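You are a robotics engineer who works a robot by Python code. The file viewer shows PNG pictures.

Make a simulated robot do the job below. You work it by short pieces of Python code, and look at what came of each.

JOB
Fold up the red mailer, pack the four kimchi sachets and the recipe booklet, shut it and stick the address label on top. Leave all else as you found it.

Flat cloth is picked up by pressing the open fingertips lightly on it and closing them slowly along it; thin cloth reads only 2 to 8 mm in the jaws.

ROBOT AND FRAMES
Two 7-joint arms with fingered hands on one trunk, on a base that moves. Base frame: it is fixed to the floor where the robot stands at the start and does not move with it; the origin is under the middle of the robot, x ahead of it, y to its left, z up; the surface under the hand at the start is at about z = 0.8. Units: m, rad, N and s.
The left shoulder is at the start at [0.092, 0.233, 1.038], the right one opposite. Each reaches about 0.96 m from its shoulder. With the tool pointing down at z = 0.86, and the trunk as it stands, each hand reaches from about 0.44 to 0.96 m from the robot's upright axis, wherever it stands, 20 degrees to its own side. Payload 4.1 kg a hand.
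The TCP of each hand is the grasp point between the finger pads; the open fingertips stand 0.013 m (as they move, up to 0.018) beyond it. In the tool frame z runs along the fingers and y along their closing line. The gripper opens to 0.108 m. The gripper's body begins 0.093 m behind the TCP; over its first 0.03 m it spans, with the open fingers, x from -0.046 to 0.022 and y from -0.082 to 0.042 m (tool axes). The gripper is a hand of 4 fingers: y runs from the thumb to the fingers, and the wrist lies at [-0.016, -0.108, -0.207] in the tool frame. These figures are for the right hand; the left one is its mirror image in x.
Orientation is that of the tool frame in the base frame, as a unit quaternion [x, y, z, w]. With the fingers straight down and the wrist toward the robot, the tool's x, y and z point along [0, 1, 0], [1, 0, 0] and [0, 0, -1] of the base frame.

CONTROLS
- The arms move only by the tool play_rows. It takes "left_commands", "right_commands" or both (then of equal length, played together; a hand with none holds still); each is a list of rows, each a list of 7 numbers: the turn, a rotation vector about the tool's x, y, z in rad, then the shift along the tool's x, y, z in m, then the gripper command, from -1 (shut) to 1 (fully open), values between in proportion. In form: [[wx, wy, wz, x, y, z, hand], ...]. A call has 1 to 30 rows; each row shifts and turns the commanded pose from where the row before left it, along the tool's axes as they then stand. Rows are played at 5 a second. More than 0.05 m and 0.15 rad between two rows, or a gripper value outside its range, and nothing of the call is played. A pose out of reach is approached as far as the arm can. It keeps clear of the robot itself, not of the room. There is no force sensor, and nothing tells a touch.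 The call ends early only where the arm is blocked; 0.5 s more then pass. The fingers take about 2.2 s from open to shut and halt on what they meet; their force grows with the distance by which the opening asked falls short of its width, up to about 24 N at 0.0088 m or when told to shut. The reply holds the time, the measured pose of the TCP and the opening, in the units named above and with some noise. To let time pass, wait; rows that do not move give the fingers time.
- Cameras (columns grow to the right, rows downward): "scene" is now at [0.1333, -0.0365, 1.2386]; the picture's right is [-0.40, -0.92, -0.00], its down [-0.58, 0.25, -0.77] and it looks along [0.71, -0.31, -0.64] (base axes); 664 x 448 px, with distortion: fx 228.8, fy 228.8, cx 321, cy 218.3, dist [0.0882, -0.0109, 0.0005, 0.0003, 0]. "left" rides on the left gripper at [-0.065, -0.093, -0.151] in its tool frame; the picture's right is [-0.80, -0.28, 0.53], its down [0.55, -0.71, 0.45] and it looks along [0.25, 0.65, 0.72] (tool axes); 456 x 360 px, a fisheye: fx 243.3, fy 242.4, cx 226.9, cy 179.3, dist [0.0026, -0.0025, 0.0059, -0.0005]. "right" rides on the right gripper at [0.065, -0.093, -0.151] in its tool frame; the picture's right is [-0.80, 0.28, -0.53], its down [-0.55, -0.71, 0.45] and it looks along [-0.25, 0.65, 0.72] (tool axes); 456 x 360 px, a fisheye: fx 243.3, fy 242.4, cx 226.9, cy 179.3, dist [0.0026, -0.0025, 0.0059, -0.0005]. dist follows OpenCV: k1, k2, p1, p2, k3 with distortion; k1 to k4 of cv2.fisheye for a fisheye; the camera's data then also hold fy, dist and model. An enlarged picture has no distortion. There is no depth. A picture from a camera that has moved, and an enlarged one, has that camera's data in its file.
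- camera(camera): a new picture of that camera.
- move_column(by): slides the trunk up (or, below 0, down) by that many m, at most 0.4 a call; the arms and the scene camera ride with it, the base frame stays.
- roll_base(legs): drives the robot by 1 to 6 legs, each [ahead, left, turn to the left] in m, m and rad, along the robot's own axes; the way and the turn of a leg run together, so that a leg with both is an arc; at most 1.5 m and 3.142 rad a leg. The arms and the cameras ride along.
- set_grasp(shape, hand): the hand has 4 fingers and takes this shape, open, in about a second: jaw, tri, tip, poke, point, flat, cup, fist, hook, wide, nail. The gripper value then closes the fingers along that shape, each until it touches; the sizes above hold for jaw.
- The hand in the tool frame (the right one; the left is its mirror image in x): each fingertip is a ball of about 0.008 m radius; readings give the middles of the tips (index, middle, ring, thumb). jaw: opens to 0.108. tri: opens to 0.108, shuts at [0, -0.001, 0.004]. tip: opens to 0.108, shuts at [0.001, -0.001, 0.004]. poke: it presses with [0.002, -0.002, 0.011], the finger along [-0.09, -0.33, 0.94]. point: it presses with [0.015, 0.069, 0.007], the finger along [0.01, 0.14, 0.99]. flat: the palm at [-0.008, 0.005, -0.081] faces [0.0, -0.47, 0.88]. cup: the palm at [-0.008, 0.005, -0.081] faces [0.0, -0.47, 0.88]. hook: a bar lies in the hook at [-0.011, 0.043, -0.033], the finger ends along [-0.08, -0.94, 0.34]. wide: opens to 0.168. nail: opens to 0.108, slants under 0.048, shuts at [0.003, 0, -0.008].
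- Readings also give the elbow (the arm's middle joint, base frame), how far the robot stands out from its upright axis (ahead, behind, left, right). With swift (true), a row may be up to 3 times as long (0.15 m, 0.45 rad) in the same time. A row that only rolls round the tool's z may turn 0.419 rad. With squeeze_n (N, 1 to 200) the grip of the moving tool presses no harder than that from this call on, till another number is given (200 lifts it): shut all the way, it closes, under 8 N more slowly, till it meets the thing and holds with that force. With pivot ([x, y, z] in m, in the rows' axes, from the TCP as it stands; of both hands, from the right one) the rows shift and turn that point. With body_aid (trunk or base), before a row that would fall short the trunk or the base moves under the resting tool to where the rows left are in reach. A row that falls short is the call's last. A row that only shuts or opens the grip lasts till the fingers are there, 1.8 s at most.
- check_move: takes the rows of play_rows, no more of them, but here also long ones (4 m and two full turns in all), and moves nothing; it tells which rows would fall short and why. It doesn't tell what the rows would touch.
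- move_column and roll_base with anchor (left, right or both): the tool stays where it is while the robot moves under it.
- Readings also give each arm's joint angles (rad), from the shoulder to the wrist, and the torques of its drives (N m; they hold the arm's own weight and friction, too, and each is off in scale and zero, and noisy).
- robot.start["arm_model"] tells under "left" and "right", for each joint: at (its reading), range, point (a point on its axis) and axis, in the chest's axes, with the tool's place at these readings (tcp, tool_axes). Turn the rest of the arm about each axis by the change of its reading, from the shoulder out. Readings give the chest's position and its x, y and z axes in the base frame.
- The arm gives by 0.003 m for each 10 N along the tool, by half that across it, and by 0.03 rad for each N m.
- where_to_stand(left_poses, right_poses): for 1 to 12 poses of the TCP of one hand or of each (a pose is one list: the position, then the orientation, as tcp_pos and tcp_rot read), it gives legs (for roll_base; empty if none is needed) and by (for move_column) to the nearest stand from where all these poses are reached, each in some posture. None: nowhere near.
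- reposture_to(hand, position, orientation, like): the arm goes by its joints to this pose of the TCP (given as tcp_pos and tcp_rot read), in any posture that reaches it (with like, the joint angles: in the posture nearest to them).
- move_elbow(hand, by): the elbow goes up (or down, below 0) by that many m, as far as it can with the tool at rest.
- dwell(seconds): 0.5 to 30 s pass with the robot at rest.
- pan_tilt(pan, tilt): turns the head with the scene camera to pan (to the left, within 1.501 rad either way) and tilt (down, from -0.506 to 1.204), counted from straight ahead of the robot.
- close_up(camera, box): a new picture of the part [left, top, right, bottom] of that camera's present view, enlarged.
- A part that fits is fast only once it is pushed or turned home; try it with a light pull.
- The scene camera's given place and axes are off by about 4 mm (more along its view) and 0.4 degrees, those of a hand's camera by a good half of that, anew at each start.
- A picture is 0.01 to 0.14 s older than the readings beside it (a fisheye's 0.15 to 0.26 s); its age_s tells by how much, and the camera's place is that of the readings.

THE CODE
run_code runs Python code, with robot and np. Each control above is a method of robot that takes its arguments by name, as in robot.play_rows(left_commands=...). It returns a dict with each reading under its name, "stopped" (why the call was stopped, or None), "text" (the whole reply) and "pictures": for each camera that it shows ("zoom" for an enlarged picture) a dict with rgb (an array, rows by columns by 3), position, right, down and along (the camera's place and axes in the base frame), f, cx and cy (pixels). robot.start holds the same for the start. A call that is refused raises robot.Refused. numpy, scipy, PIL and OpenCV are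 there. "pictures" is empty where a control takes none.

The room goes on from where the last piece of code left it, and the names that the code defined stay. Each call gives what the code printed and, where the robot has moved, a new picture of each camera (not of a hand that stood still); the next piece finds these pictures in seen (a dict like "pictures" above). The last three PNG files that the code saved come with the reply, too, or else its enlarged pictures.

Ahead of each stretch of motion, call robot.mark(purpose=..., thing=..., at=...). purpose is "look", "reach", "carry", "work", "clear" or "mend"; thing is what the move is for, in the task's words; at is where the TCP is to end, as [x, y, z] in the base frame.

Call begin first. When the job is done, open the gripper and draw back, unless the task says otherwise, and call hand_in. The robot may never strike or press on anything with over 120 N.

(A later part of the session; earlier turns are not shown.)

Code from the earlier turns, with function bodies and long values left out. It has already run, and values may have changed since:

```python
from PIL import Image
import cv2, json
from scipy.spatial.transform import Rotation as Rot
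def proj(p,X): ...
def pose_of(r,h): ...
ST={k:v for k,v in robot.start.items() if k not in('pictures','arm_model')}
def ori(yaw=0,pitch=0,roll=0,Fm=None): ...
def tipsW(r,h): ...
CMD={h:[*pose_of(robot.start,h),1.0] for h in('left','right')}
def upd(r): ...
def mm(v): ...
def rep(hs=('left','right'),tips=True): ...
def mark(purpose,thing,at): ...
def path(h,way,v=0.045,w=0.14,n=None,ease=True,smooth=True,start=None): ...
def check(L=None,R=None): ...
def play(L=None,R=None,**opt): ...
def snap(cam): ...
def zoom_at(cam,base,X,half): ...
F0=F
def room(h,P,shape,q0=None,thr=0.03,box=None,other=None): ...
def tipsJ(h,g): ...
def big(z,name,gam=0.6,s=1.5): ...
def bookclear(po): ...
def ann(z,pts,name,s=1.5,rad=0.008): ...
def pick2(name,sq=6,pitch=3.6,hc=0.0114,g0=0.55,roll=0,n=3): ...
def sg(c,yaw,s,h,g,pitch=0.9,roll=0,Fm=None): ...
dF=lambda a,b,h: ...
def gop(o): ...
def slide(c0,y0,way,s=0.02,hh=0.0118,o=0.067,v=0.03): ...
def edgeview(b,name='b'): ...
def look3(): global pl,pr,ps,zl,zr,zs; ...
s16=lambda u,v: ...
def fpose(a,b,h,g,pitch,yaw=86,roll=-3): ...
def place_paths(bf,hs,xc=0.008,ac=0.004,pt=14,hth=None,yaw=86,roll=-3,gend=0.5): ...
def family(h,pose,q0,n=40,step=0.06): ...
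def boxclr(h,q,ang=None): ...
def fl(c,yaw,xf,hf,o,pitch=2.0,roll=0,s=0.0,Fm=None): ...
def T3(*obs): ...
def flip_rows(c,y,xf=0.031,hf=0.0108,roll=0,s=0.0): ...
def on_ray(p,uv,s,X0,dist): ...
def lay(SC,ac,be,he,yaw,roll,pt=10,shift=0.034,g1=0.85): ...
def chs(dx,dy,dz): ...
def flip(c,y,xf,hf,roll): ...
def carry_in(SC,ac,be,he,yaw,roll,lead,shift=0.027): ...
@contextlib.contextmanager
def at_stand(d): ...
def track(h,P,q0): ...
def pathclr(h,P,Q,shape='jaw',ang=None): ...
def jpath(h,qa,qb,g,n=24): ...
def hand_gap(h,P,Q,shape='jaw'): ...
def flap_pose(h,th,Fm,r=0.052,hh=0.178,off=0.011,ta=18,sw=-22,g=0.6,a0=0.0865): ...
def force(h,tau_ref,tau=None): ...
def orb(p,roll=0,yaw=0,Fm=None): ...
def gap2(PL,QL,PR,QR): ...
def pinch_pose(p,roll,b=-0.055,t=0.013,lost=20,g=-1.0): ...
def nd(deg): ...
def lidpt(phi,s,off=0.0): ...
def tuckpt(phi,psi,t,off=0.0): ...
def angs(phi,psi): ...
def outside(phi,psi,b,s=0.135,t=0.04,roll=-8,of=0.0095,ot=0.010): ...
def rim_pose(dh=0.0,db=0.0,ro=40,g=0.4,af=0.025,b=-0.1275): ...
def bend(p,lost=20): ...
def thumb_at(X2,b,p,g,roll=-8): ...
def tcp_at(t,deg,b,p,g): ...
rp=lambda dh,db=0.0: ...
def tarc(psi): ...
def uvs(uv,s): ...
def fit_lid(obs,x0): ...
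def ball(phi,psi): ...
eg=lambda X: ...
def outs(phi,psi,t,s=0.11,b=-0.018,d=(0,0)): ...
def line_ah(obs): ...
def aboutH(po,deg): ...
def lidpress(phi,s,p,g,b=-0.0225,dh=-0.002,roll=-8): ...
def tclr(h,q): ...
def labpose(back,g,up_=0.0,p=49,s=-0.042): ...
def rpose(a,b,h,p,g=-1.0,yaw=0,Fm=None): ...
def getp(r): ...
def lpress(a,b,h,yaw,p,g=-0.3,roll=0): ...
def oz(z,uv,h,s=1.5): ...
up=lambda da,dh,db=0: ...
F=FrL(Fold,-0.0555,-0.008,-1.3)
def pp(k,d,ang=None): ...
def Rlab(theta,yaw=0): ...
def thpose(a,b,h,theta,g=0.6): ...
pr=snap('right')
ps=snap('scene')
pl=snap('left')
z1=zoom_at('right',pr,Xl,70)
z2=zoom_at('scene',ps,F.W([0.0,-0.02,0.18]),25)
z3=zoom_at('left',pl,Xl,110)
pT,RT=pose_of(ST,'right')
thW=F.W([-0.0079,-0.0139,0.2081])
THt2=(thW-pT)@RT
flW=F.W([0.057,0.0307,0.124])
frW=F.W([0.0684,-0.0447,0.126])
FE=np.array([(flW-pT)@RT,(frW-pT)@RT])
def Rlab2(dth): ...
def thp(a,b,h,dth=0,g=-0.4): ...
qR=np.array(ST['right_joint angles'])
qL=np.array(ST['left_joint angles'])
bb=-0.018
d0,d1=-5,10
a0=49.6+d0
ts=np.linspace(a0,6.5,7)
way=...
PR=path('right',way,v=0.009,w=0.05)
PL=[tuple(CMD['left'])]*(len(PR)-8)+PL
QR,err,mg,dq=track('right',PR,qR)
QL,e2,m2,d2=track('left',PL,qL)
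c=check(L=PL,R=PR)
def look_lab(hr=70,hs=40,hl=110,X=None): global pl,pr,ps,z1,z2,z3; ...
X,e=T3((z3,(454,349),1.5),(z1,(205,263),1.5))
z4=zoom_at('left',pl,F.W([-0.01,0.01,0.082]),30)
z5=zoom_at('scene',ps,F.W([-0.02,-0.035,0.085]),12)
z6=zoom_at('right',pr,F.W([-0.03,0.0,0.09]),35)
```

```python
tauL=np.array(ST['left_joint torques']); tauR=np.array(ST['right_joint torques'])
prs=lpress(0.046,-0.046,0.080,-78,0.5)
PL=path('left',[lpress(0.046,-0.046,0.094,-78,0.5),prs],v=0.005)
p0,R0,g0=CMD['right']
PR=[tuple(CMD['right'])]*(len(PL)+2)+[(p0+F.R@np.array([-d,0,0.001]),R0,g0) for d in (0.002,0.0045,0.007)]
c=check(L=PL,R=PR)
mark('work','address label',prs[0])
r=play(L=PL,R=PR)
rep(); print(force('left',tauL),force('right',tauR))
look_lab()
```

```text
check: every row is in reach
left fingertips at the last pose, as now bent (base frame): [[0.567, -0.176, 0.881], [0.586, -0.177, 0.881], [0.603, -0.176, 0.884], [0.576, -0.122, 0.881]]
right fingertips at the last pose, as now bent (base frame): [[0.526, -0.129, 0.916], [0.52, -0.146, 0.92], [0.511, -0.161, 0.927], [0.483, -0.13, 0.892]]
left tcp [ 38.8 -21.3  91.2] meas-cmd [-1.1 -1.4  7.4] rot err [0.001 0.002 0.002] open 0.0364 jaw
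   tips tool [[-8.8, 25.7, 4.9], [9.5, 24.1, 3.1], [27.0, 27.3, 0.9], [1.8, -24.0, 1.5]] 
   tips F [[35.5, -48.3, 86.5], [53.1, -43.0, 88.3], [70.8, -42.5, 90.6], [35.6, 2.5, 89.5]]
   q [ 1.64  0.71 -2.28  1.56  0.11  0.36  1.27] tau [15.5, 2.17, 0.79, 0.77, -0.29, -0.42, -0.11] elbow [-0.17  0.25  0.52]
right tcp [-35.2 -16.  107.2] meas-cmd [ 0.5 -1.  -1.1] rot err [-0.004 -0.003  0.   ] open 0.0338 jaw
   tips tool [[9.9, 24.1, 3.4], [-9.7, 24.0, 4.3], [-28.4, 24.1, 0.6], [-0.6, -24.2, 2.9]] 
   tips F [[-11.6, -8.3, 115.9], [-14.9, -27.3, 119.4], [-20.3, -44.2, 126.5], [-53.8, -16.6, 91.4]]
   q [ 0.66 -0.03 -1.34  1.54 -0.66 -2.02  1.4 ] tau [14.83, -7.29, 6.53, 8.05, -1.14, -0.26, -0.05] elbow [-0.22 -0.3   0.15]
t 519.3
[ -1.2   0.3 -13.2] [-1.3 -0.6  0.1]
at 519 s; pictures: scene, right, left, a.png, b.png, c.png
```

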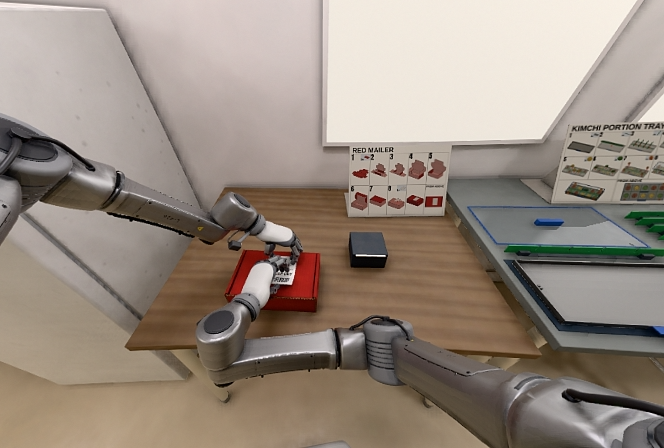

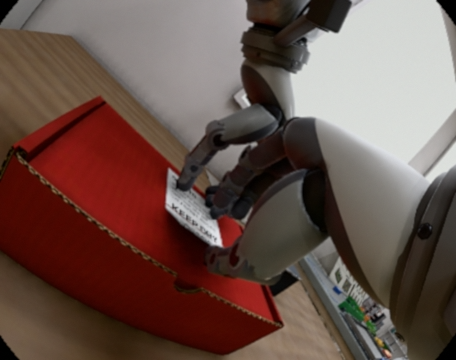

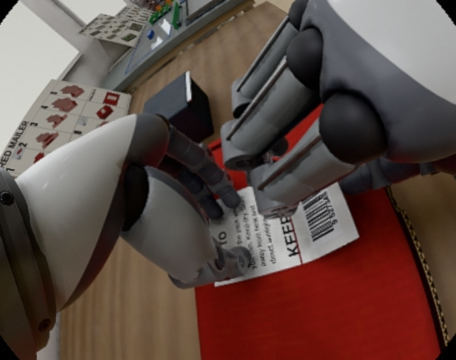

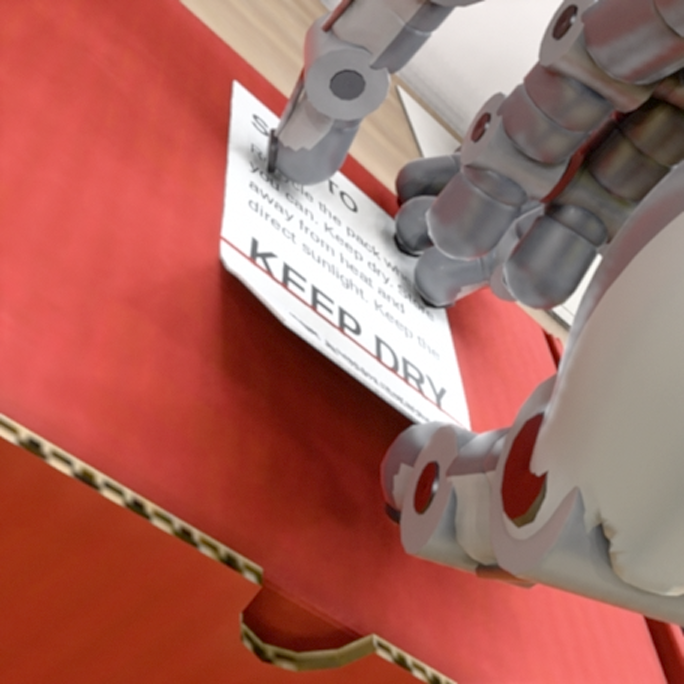

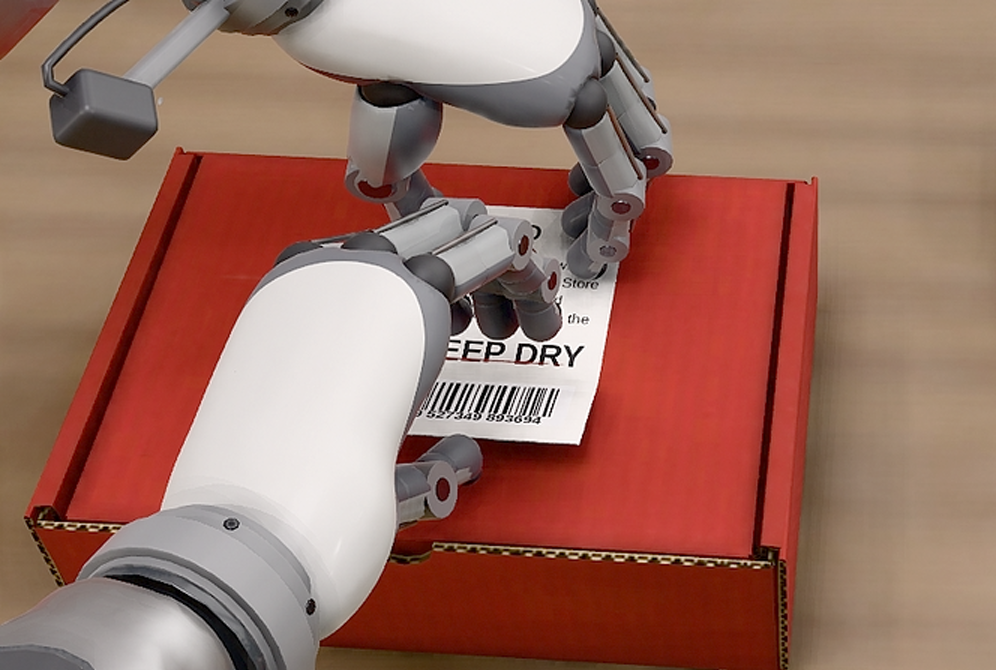

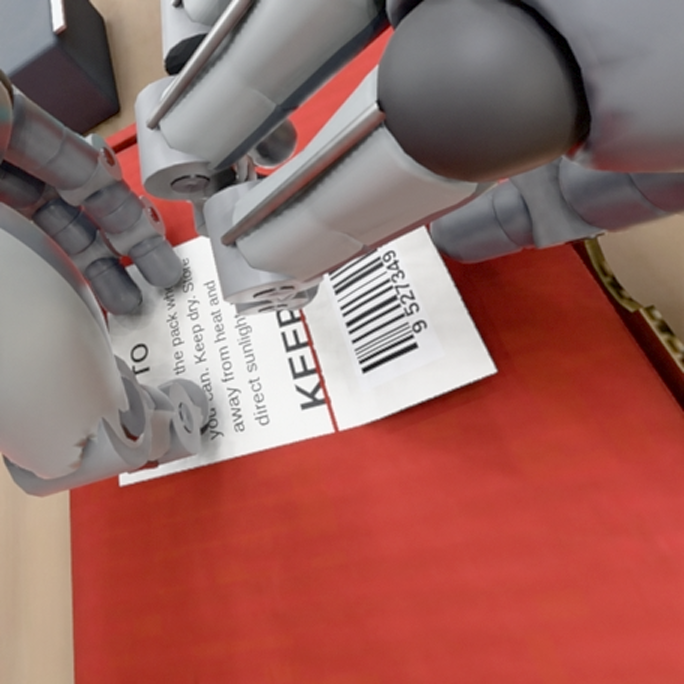

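```python
p0,R0,g0=CMD['right']; tw=p0+R0@THt2
def about(d,dh,yaw,dp=0,db=0,g=None):
    R=F.R@Rot.from_euler('z',yaw,degrees=True).as_matrix()@Rot.from_euler('y',dp,degrees=True).as_matrix()@F.R.T@R0
    return (tw+F.R@np.array([-d,db,dh])-R@THt2,R,g0 if g is None else g)
PR=[about(0.0025,0,1),about(0.005,0,2),about(0.0075,0,3),about(0.010,0,4)]
c=check(R=PR)
mark('clear','address label',PR[-1][0])
r=play(R=PR)
rep(('right',)); print(force('left',tauL),force('right',tauR))
look_lab()
```

```text
check: every row is in reach
right fingertips at the last pose, as now bent (base frame): [[0.517, -0.124, 0.916], [0.511, -0.142, 0.92], [0.504, -0.157, 0.927], [0.474, -0.127, 0.892]]
right tcp [-45.5 -14.8 107.5] meas-cmd [ 0.5 -1.1 -0.8] rot err [-0.004 -0.007 -0.   ] open 0.0338 jaw
   tips tool [[9.9, 24.1, 3.4], [-9.7, 24.0, 4.3], [-28.4, 24.1, 0.6], [-0.6, -24.2, 2.9]] 
   tips F [[-22.5, -5.5, 116.1], [-24.5, -24.6, 119.7], [-28.7, -41.8, 126.9], [-64.0, -16.7, 91.7]]
   q [ 0.61 -0.02 -1.33  1.58 -0.72 -1.96  1.34] tau [13.77, -6.83, 6.06, 8.02, -1.17, -0.07, -0.01] elbow [-0.23 -0.31  0.15]
t 521.2
[  1.6  -1.4 -16.6] [-2.2 -1.3 -1.1]
at 521 s; pictures: scene, right, a.png, b.png, c.png
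```

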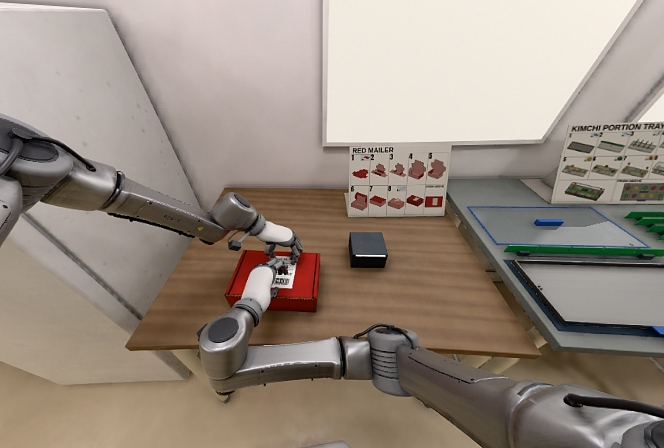

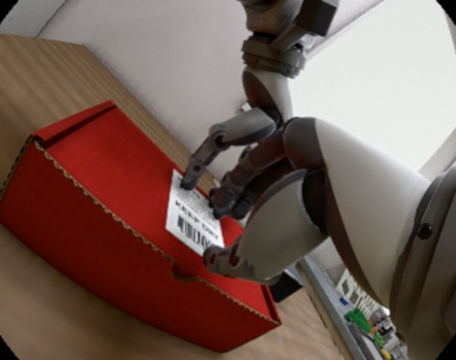

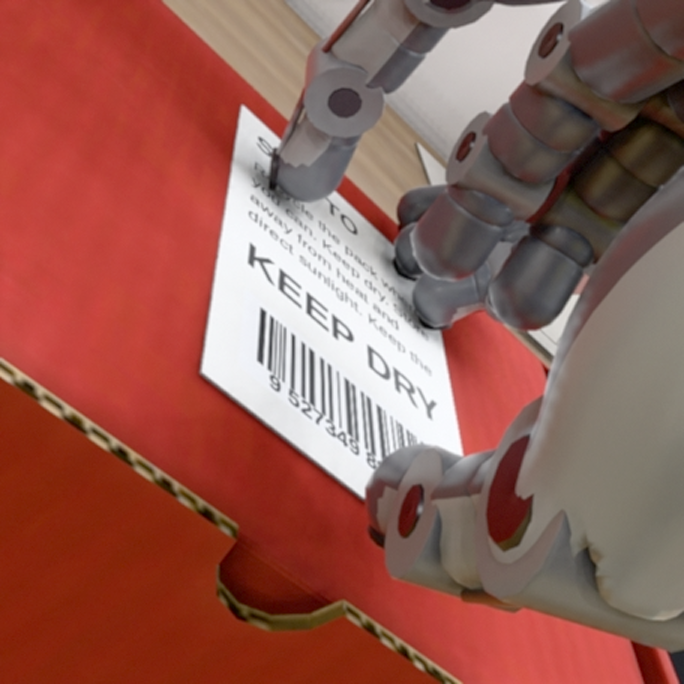

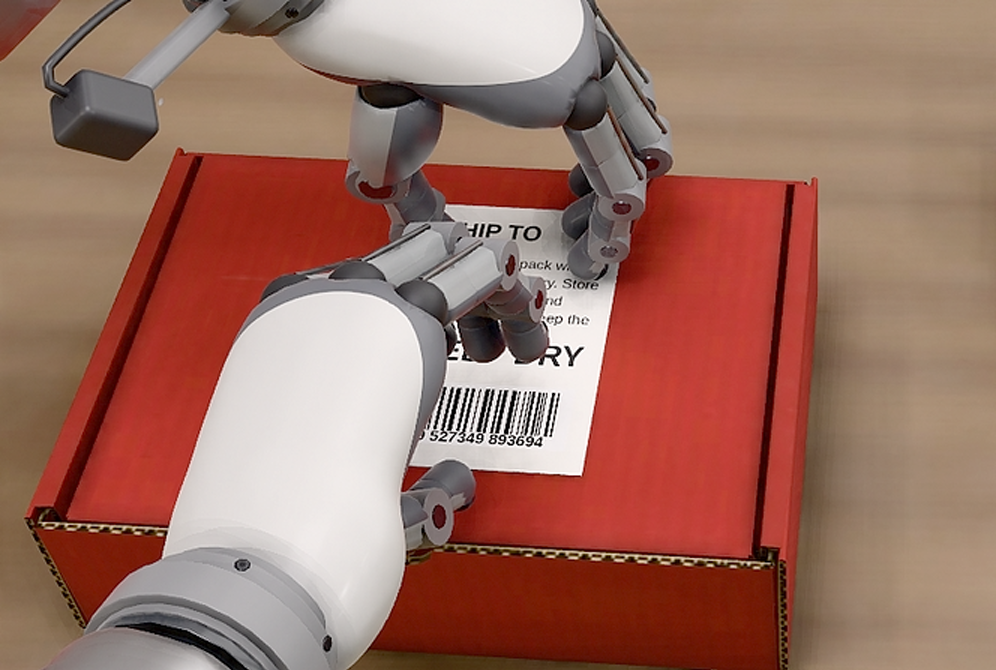

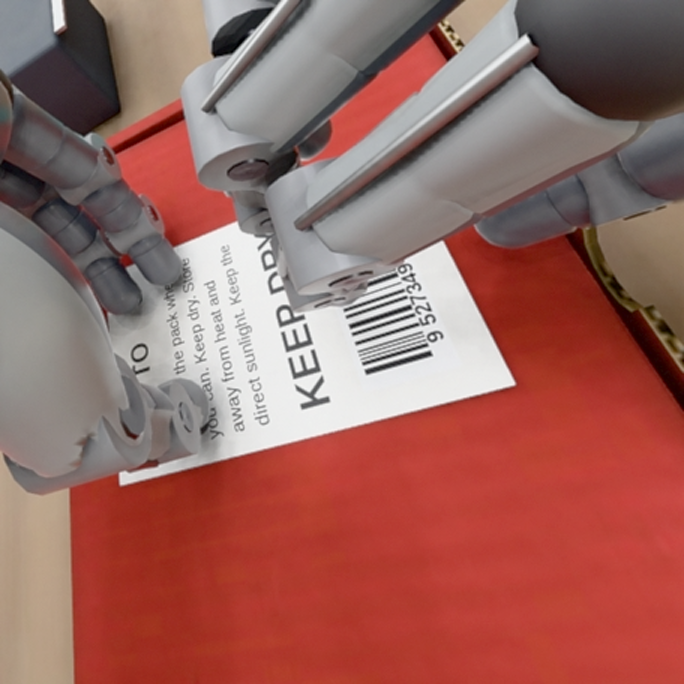

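```python
p0,R0,g0=CMD['right']; tw=p0+R0@THt2
end=rpose(-0.06,-0.26,0.235,42,g=1.0,yaw=8)
PR=path('right',[about(0.012,0.022,4,db=-0.006),(rpose(-0.065,-0.11,0.19,44,yaw=-2)[:2]+(0.2,)),end],v=0.026,w=0.07)
pc,Rc,gc=CMD['left']; tm=pc+Rc@tipsJ('left',gc)[1]
Rk=F.R@Rot.from_euler('y',4,degrees=True).as_matrix()@F.R.T@Rc
rock=(tm+np.array([0,0,-0.001])-Rk@tipsJ('left',gc)[1],Rk,gc)
nx=lpress(0.019,-0.046,0.099,-78,0.5)
PL=path('left',[rock],n=2)+[rock]*3
PL+=path('left',[lpress(0.046,-0.046,0.095,-78,0.5),lpress(0.036,-0.046,0.101,-78,0.5),nx],v=0.007,start=rock)
QR,err,mg,dq=track('right',PR,ST['right_joint angles']); print(len(PR),np.round(QR[-1],2),err,mg,dq,pathclr('right',PR,QR))
QL,e2,m2,d2=track('left',PL,ST['left_joint angles']); print(len(PL),e2,m2,d2,gap2(PL,QL,PR,QR))
room('right',PR,'jaw')
c=check(L=PL,R=PR)
assert 'every row is in reach' in c['text']
mark('work','address label',nx[0])
r=play(L=PL,R=PR)
rep()
look_lab(hr=45,hs=35,hl=120)
```

```text
13 [-0.09  0.24 -0.72  2.48 -0.81 -1.18  0.71] 0.015442339363128521 0.029999999999999805 0.6988290126767203 (0.018, 'thumbtip', 'lid', 0)
13 0.00017664610996256312 0.24699534486790542 0.05811393084355654 (0.035, 'cam', 'index', 0)
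right rows 13 ik err 0.0154 q [-0.09  0.24 -0.72  2.48 -0.81 -1.18  0.71] {}
check: right hand would fall short: row 13 (row 13: joint 4 at its end (1 is at the shoulder); short by 0.012 m and 0.017 rad; the last pose is in reach with the trunk moved by 0.05 m; with body_aid the robot looks for a place from which the rows are in reach)
left fingertips at the last pose, as now bent (base frame): [[0.54, -0.17, 0.9], [0.559, -0.169, 0.901], [0.576, -0.171, 0.903], [0.549, -0.121, 0.901]]
right fingertips at the last pose, as now bent (base frame): [[0.455, -0.359, 1.052], [0.454, -0.378, 1.052], [0.45, -0.396, 1.055], [0.418, -0.368, 1.021]]
Traceback (most recent call last):
  File "code329", line 14, in <module>
    assert 'every row is in reach' in c['text']
           ^^^^^^^^^^^^^^^^^^^^^^^^^^^^^^^^^^^^
AssertionError
at 521 s; pictures: scene
```

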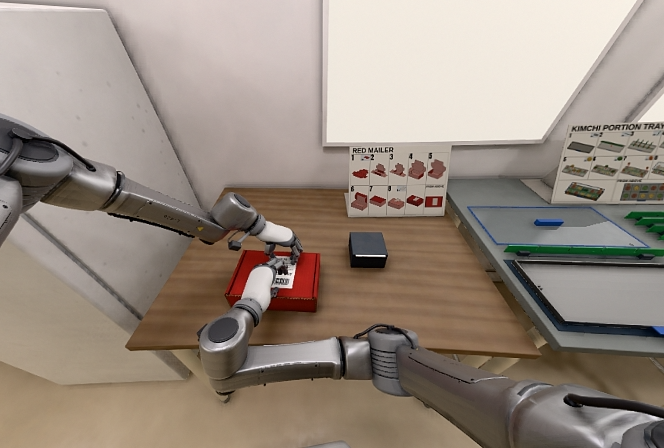

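```python
end=rpose(-0.01,-0.25,0.225,35,g=1.0,yaw=3)
PR=path('right',[about(0.010,0.022,4,db=-0.008),(rpose(-0.05,-0.12,0.18,40,yaw=-5)[:2]+(0.2,)),end],v=0.026,w=0.07)
QR,err,mg,dq=track('right',PR,ST['right_joint angles']); print(len(PR),np.round(QR[-1],2),err,mg,dq,pathclr('right',PR,QR))
print(gap2(PL,QL,PR,QR))
room('right',PR,'jaw')
c=check(L=PL,R=PR)
assert 'every row is in reach' in c['text']
mark('work','address label',nx[0])
r=play(L=PL,R=PR)
rep()
look_lab(hr=45,hs=35,hl=120)
```

```text
12 [ 0.46  0.7  -1.07  2.46 -0.52 -1.74  1.29] 1.2166492475481133e-05 0.032365039190571654 0.09189724305038927 (0.019, 'thumbtip', 'lid', 0)
(0.035, 'cam', 'index', 0)
right rows 12 ik err 0.0000 q [ 0.46  0.7  -1.07  2.46 -0.52 -1.74  1.29] {}
check: every row is in reach
left fingertips at the last pose, as now bent (base frame): [[0.54, -0.17, 0.9], [0.559, -0.169, 0.901], [0.576, -0.171, 0.903], [0.549, -0.121, 0.901]]
right fingertips at the last pose, as now bent (base frame): [[0.508, -0.361, 1.04], [0.505, -0.38, 1.04], [0.501, -0.397, 1.043], [0.467, -0.366, 1.013]]
left tcp [ 12.7 -21.9 103. ] meas-cmd [-0.3 -1.9  0.2] rot err [-0.003  0.004 -0.002] open 0.0368 jaw
   tips tool [[-9.0, 26.7, 5.2], [9.4, 25.8, 4.6], [27.0, 27.3, 0.9], [2.1, -27.4, 3.0]] 
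   tips F [[9.5, -49.9, 98.1], [27.3, -45.2, 98.7], [44.8, -42.9, 102.5], [9.0, 5.3, 99.7]]
   q [ 1.66  0.77 -2.28  1.69  0.08  0.3   1.28] tau [22.21, 4.29, 5.8, -0.52, 0.38, 0.18, 0.07] elbow [-0.18  0.27  0.54]
right tcp [  -7.  -248.2  229.3] meas-cmd [1.5 1.8 0.2] rot err [-0.004 -0.002  0.002] open 0.1048 jaw
   tips tool [[9.3, 61.6, 3.4], [-9.5, 62.1, 4.5], [-27.6, 63.3, 0.3], [-6.8, -61.2, 2.1]] 
   tips F [[44.7, -236.3, 262.1], [46.7, -255.0, 261.5], [46.1, -273.1, 265.6], [-55.4, -257.4, 192.3]]
   q [ 0.27  0.46 -0.84  2.44 -0.62 -1.62  0.97] tau [11.23, 2.24, 5.27, 7.65, -1.08, 0.44, -0.08] elbow [-0.29 -0.53  0.13]
t 524.8
at 525 s; pictures: scene, right, left, a.png, b.png, c.png
```

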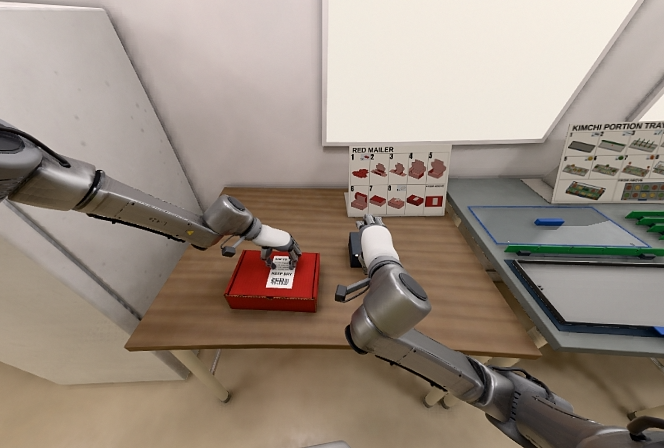

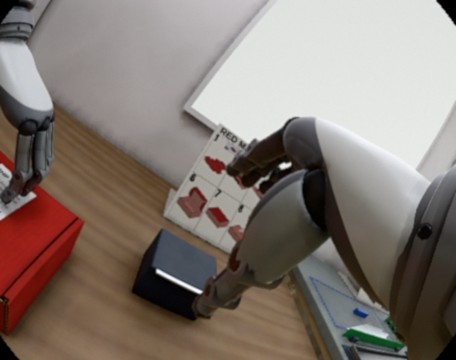

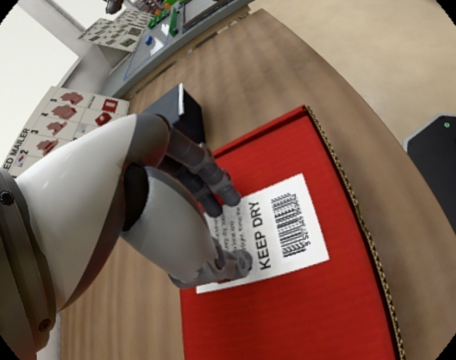

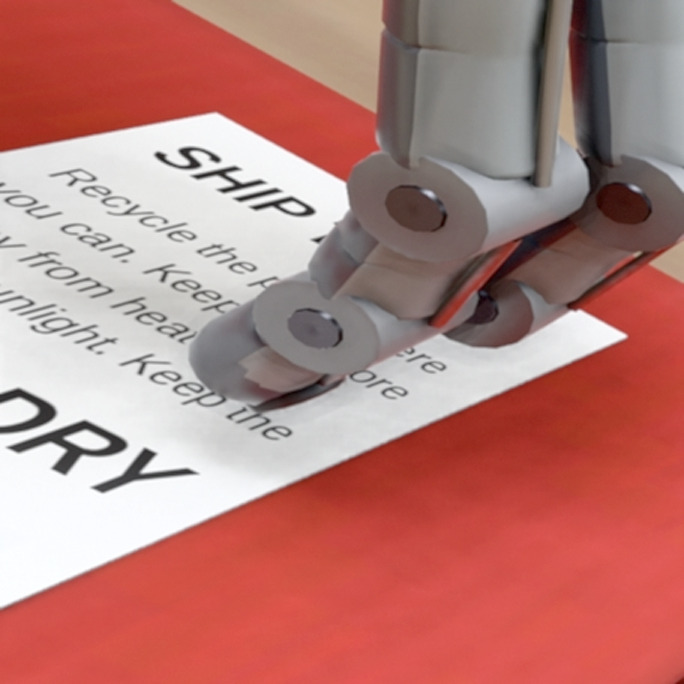

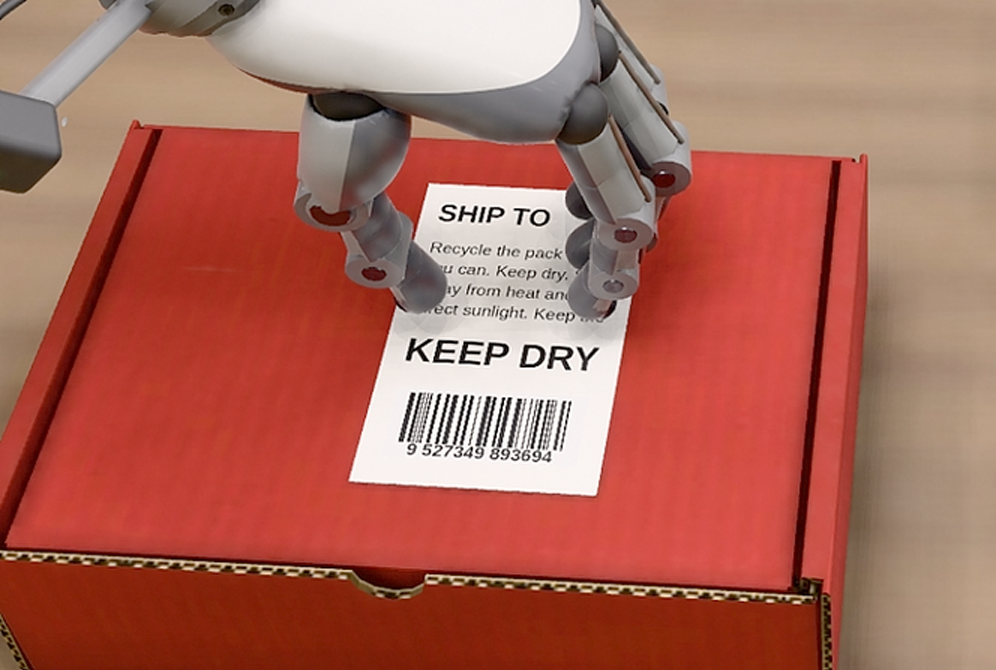

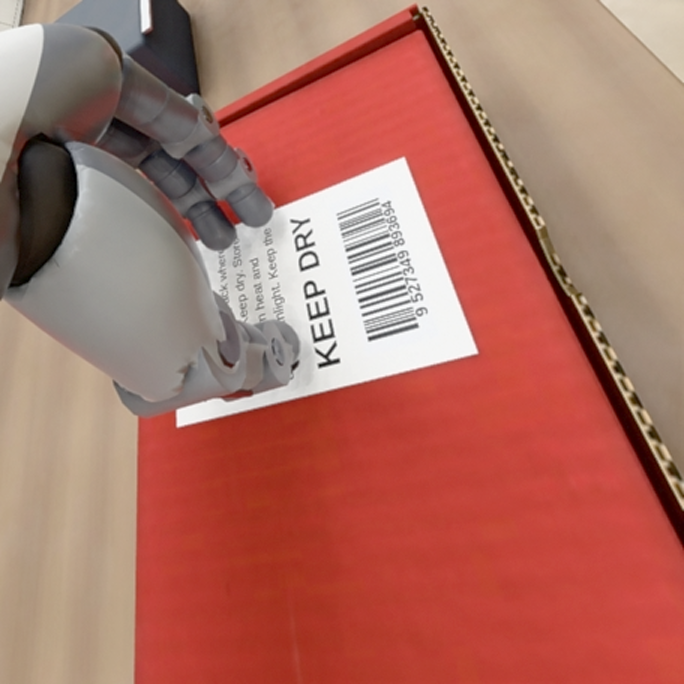

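```python
tauL=np.array(ST['left_joint torques'])
def lp(a,h): return lpress(a,-0.044,h,-78,0.5)
PL=path('left',[lp(0.019,0.091),lp(0.019,0.080)],v=0.006); PL+=[PL[-1]]*4
PL+=path('left',[lp(0.019,0.095),lp(0.008,0.101),lp(-0.014,0.101),lp(-0.024,0.094),lp(-0.024,0.079)],v=0.008,start=PL[-1]); PL+=[PL[-1]]*2
c=check(L=PL); assert 'every row is in reach' in c['text']
mark('work','address label',PL[-1][0])
r=play(L=PL)
rep(('left',)); print(force('left',tauL))
look_lab(hr=45,hs=35,hl=120)
```

```text
check: every row is in reach
left fingertips at the last pose, as now bent (base frame): [[0.498, -0.162, 0.878], [0.517, -0.161, 0.879], [0.534, -0.162, 0.883], [0.507, -0.108, 0.88]]
left tcp [-30.3 -20.5  89.8] meas-cmd [-0.3 -2.6  7. ] rot err [0.005 0.006 0.   ] open 0.0396 jaw
   tips tool [[-9.3, 26.6, 4.1], [9.4, 25.8, 4.6], [27.0, 27.3, 0.9], [2.3, -27.9, 3.3]] 
   tips F [[-33.8, -48.4, 85.8], [-15.7, -43.8, 85.4], [1.8, -41.6, 89.2], [-33.8, 7.3, 86.4]]
   q [ 1.63  0.82 -2.27  1.82  0.04  0.18  1.26] tau [12.94, 2.31, 0.76, 0.42, -0.32, -0.66, -0.17] elbow [-0.19  0.28  0.53]
t 529.4
[ -1.6  -0.3 -17. ]
at 529 s; pictures: scene, left, a.png, b.png, c.png
```

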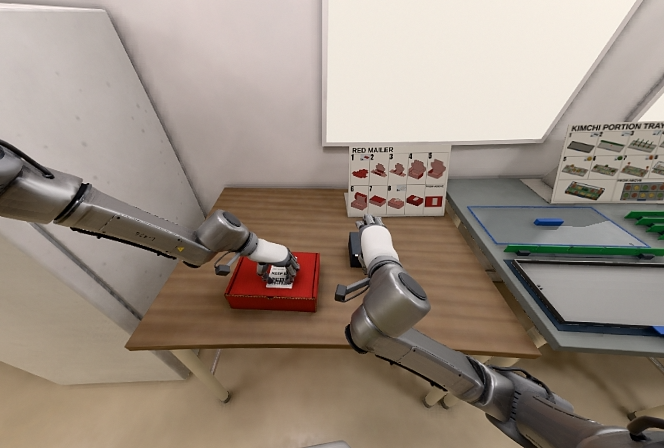

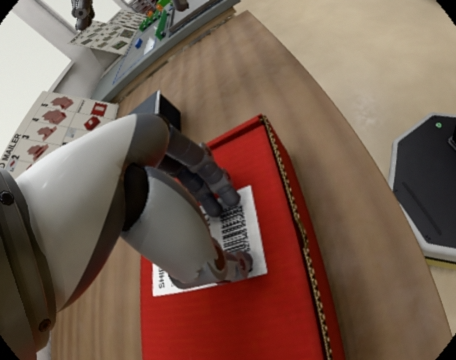

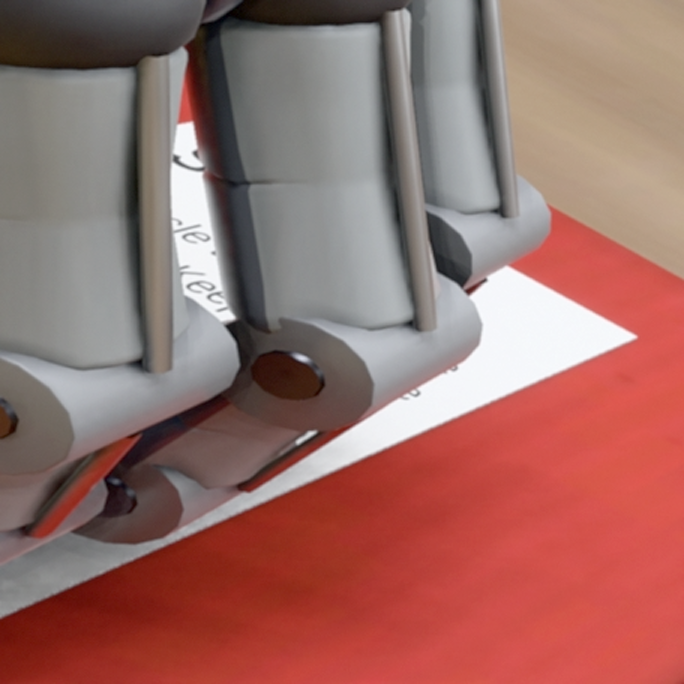

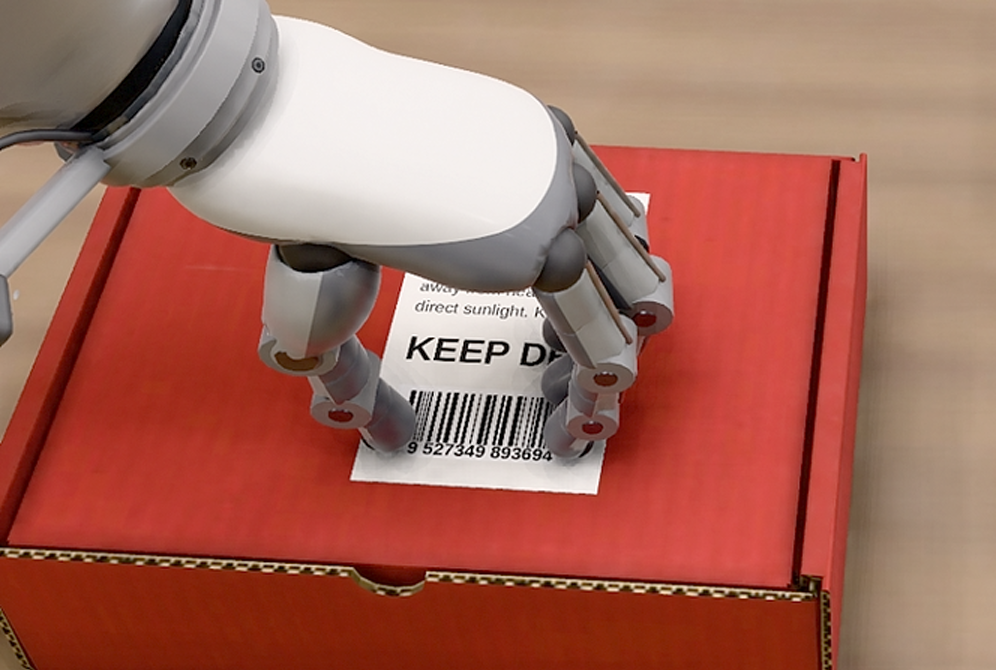

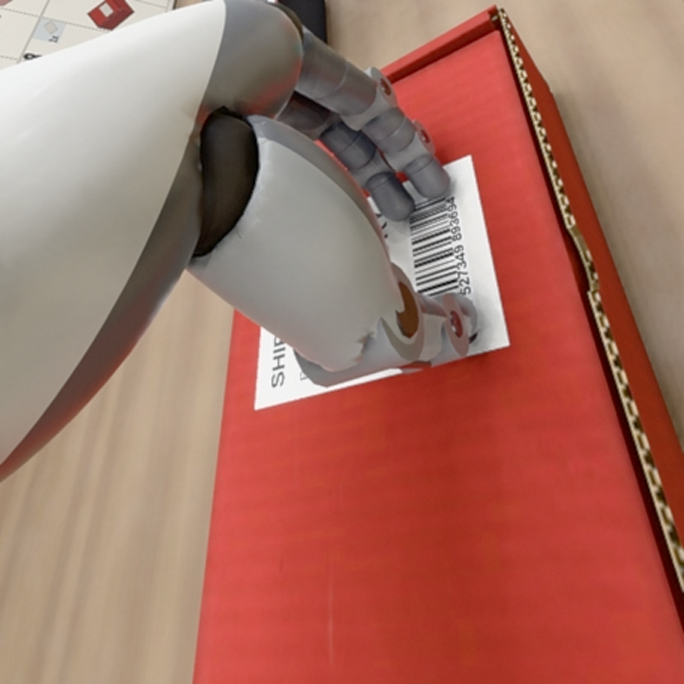

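```python
def lp2(a,h,roll=-3):
    R=F.R@Rot.from_euler('y',roll,degrees=True).as_matrix()@F.R.T@ori(-78,0.5,0)
    return (F.W([a,-0.045,h])-R@tipsJ('left',-0.3)[0],R,-0.3)
PL=path('left',[lp(-0.024,0.095),lp(-0.012,0.103),lp2(0.045,0.103),lp2(0.056,0.096)],v=0.014)
PL+=path('left',[lp2(0.056,0.0815)],v=0.006,start=PL[-1]); PL+=[PL[-1]]*4
n1=len(PL)
R_=ori(-45,20,0); endL=(F.W([0.02,0.24,0.24]),R_,1.0)
PL2=path('left',[lp2(0.056,0.098)],n=2,start=PL[-1])
PL2+=path('left',[lp2(0.054,0.125)[:2]+(-0.2,),(F.W([0.04,0.08,0.2]),ori(-65,8,0),0.4),endL],v=0.028,w=0.07,start=PL2[-1])
QL,e2,m2,d2=track('left',PL+PL2,ST['left_joint angles']); print(len(PL),len(PL2),np.round(QL[-1],2),e2,m2,d2)
room('left',PL+PL2,'jaw')
c=check(L=PL+PL2); assert 'every row is in reach' in c['text']
mark('work','address label',PL[-1][0])
r=play(L=PL); print(force('left',tauL), mm(F.L(tipsW(ST,'left'))).tolist())
mark('clear','red mailer',endL[0])
r=play(L=PL2)
rep()
look_lab(hr=60,hs=42,hl=80)
```

```text
17 15 [ 1.51  1.46 -2.06  1.76  0.28  0.42  1.16] 0.00013146397627987062 0.283007771980639 0.0774516760313474
left rows 32 ik err 0.0001 q [ 1.51  1.46 -2.06  1.76  0.28  0.42  1.16] {}
check: every row is in reach
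left fingertips at the last pose, as now bent (base frame): [[0.609, 0.083, 1.045], [0.625, 0.094, 1.045], [0.639, 0.103, 1.048], [0.589, 0.131, 1.027]]
[  0.1  -0.1 -15.2] [[55.5, -47.3, 88.8], [73.9, -42.6, 89.4], [90.9, -40.4, 94.1], [55.9, 7.2, 90.3]]
left tcp [ 19.5 239.9 239.6] meas-cmd [-0.5 -0.1 -0.4] rot err [-0.009  0.     0.002] open 0.1058 jaw
   tips tool [[-9.6, 59.4, 4.2], [8.6, 60.9, 4.9], [28.0, 61.5, 1.2], [6.9, -61.3, 2.1]] 
   tips F [[53.0, 192.6, 256.5], [67.1, 204.3, 256.4], [80.3, 218.5, 260.0], [-15.6, 284.9, 216.2]]
   q [ 1.48  1.48 -2.02  1.78  0.26  0.41  1.16] tau [17.06, 4.88, 8.15, 0.68, 0.22, 0.36, 0.06] elbow [-0.4   0.42  0.55]
right tcp [  -7.7 -247.8  228.2] meas-cmd [ 0.9  2.2 -0.9] rot err [-0.001 -0.005  0.002] open 0.1048 jaw
   tips tool [[9.3, 61.6, 3.4], [-9.5, 62.1, 4.5], [-27.6, 63.3, 0.3], [-6.8, -61.2, 2.1]] 
   tips F [[44.2, -235.9, 260.8], [46.1, -254.6, 260.2], [45.5, -272.8, 264.4], [-56.2, -257.0, 191.3]]
   q [ 0.27  0.46 -0.84  2.44 -0.62 -1.62  0.97] tau [10.86, 2.23, 5.16, 7.83, -1.13, 0.41, -0.1] elbow [-0.29 -0.53  0.12]
t 536.8
at 537 s; pictures: scene, left, a.png, b.png, c.png
```

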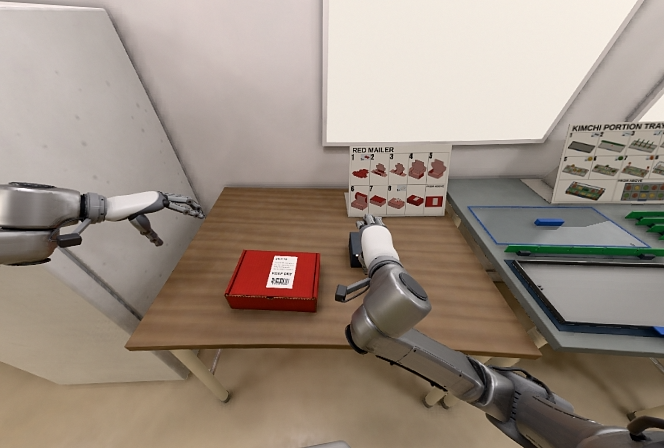

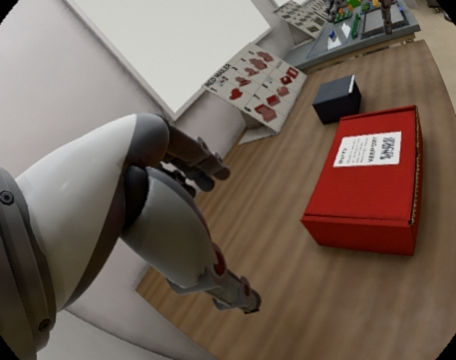

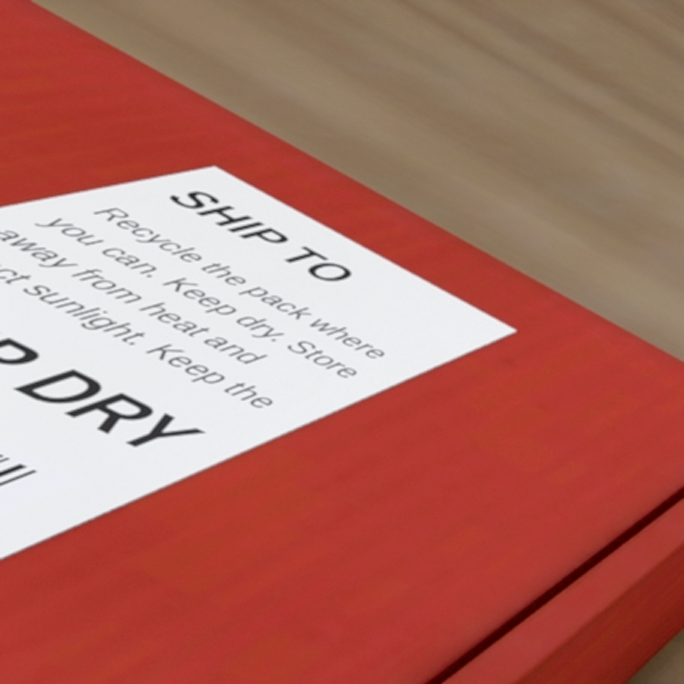

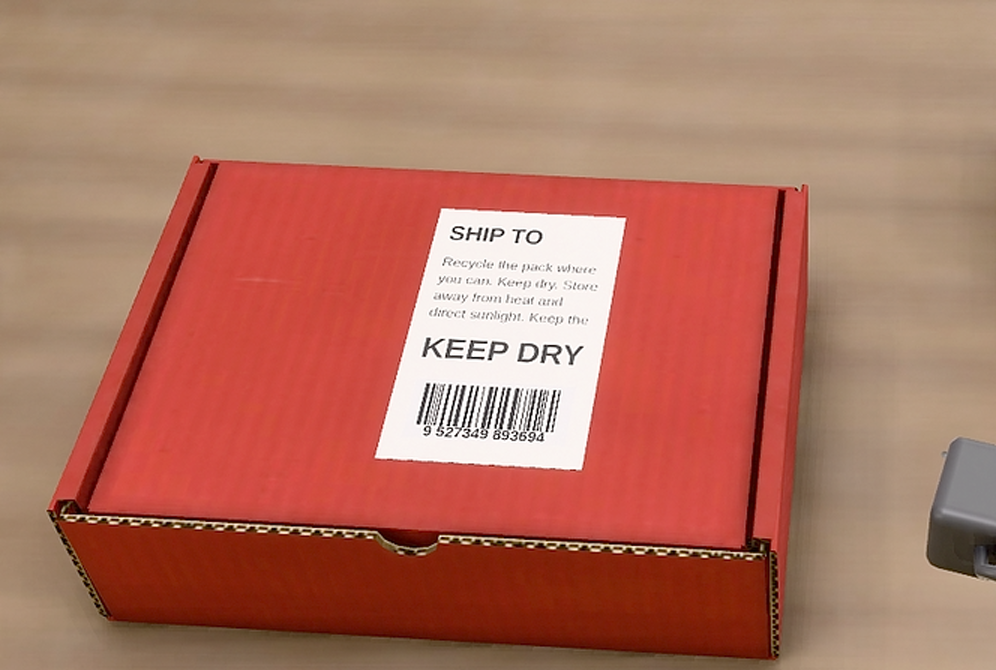

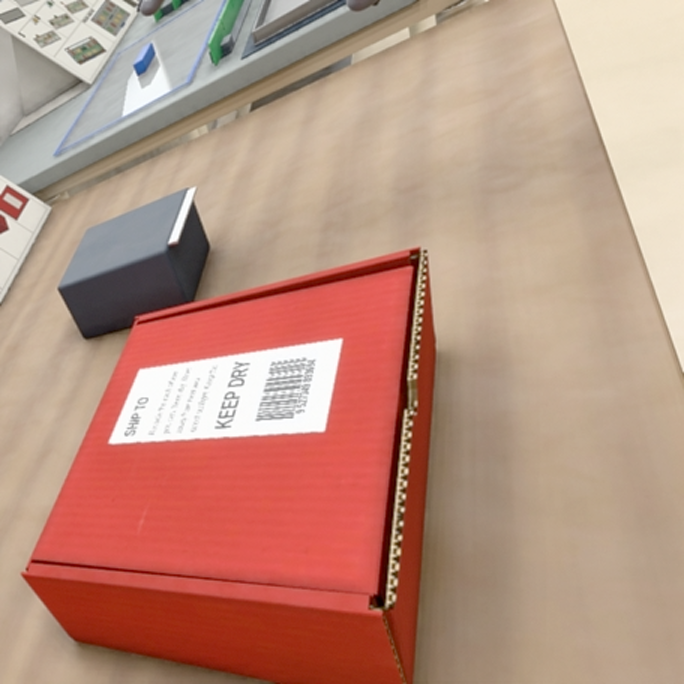

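```python
before=zoom_at('scene',ps,F.W([0,0,0.05]),42)
r=upd(robot.dwell(seconds=3))
ps=snap('scene'); pl=snap('left'); pr=snap('right')
after=zoom_at('scene',ps,F.W([0,0,0.05]),42)
a_=cv2.cvtColor(before['rgb'],cv2.COLOR_RGB2GRAY).astype(np.float32); b_=cv2.cvtColor(after['rgb'],cv2.COLOR_RGB2GRAY).astype(np.float32)
print('shift px',cv2.phaseCorrelate(a_,b_))
print('label corners',[oz(z2,uv,0.080).tolist() for uv in ((441,208),(626,218),(582,471),(374,458))])
big(after,'a',0.8,1.5)
zl=zoom_at('left',pl,F.W([0,0.05,0.05]),75); big(zl,'b',0.7,1.5)
zr=zoom_at('right',pr,F0.W([0.0,-0.378,0.04]),60)
im=cv2.resize(zr['rgb'],None,fx=1.5,fy=1.5,interpolation=cv2.INTER_CUBIC)
for X in ([-0.048,-0.318,0.073],[0.061,-0.318,0.073],[0.061,-0.438,0.073],[-0.048,-0.438,0.073]):
    u=proj(zr,F0.W(X))[0]*1.5; cv2.circle(im,(int(u[0]),int(u[1])),4,(255,255,0),1)
Image.fromarray(im).save('c.png')
```

```text
shift px ((0.6136500520362915, -0.0039847457395296715), 1.0079300982188786)
label corners [[68.5, 18.5, 80.0], [68.6, -58.1, 80.0], [-48.1, -59.3, 80.0], [-48.1, 17.1, 80.0]]
at 540 s; pictures: scene, a.png, b.png, c.png
```

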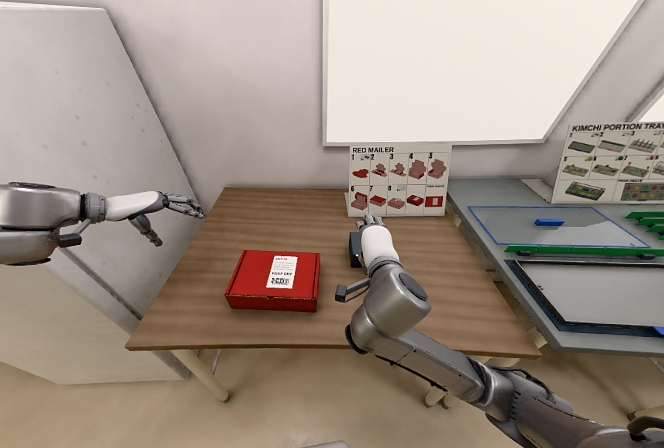

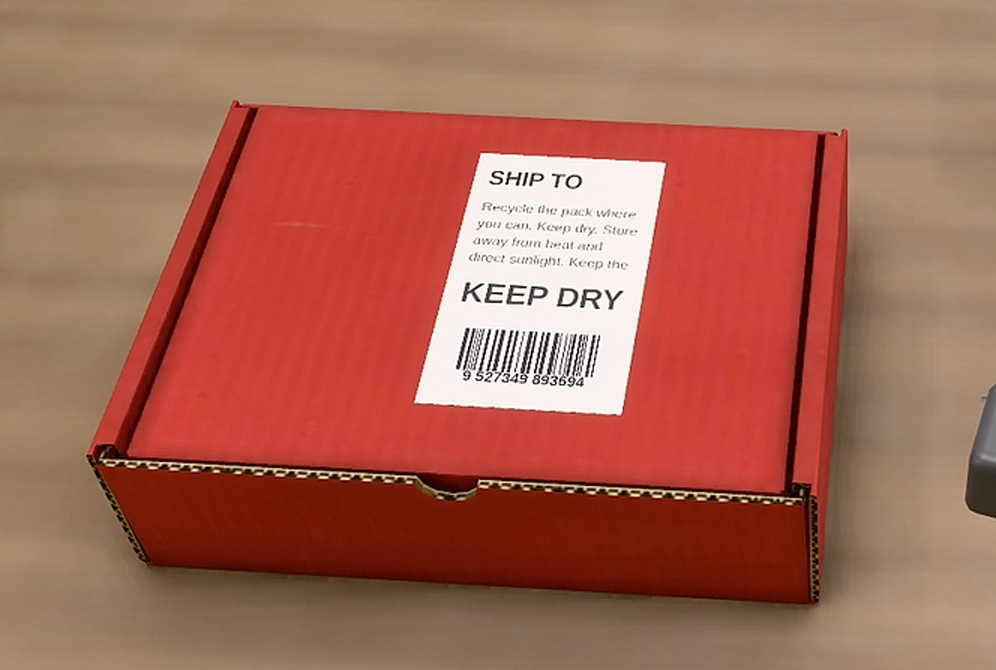

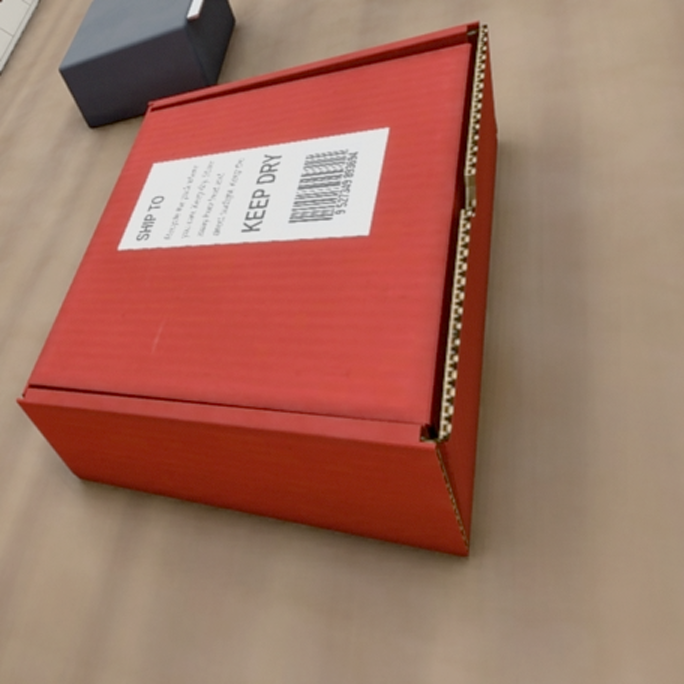

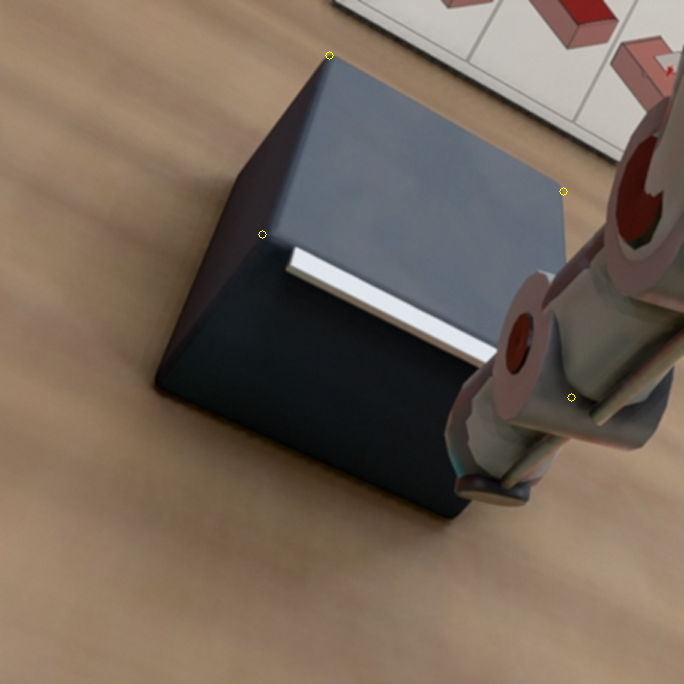

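Request:
hand_in()

```text
Handed in.
```

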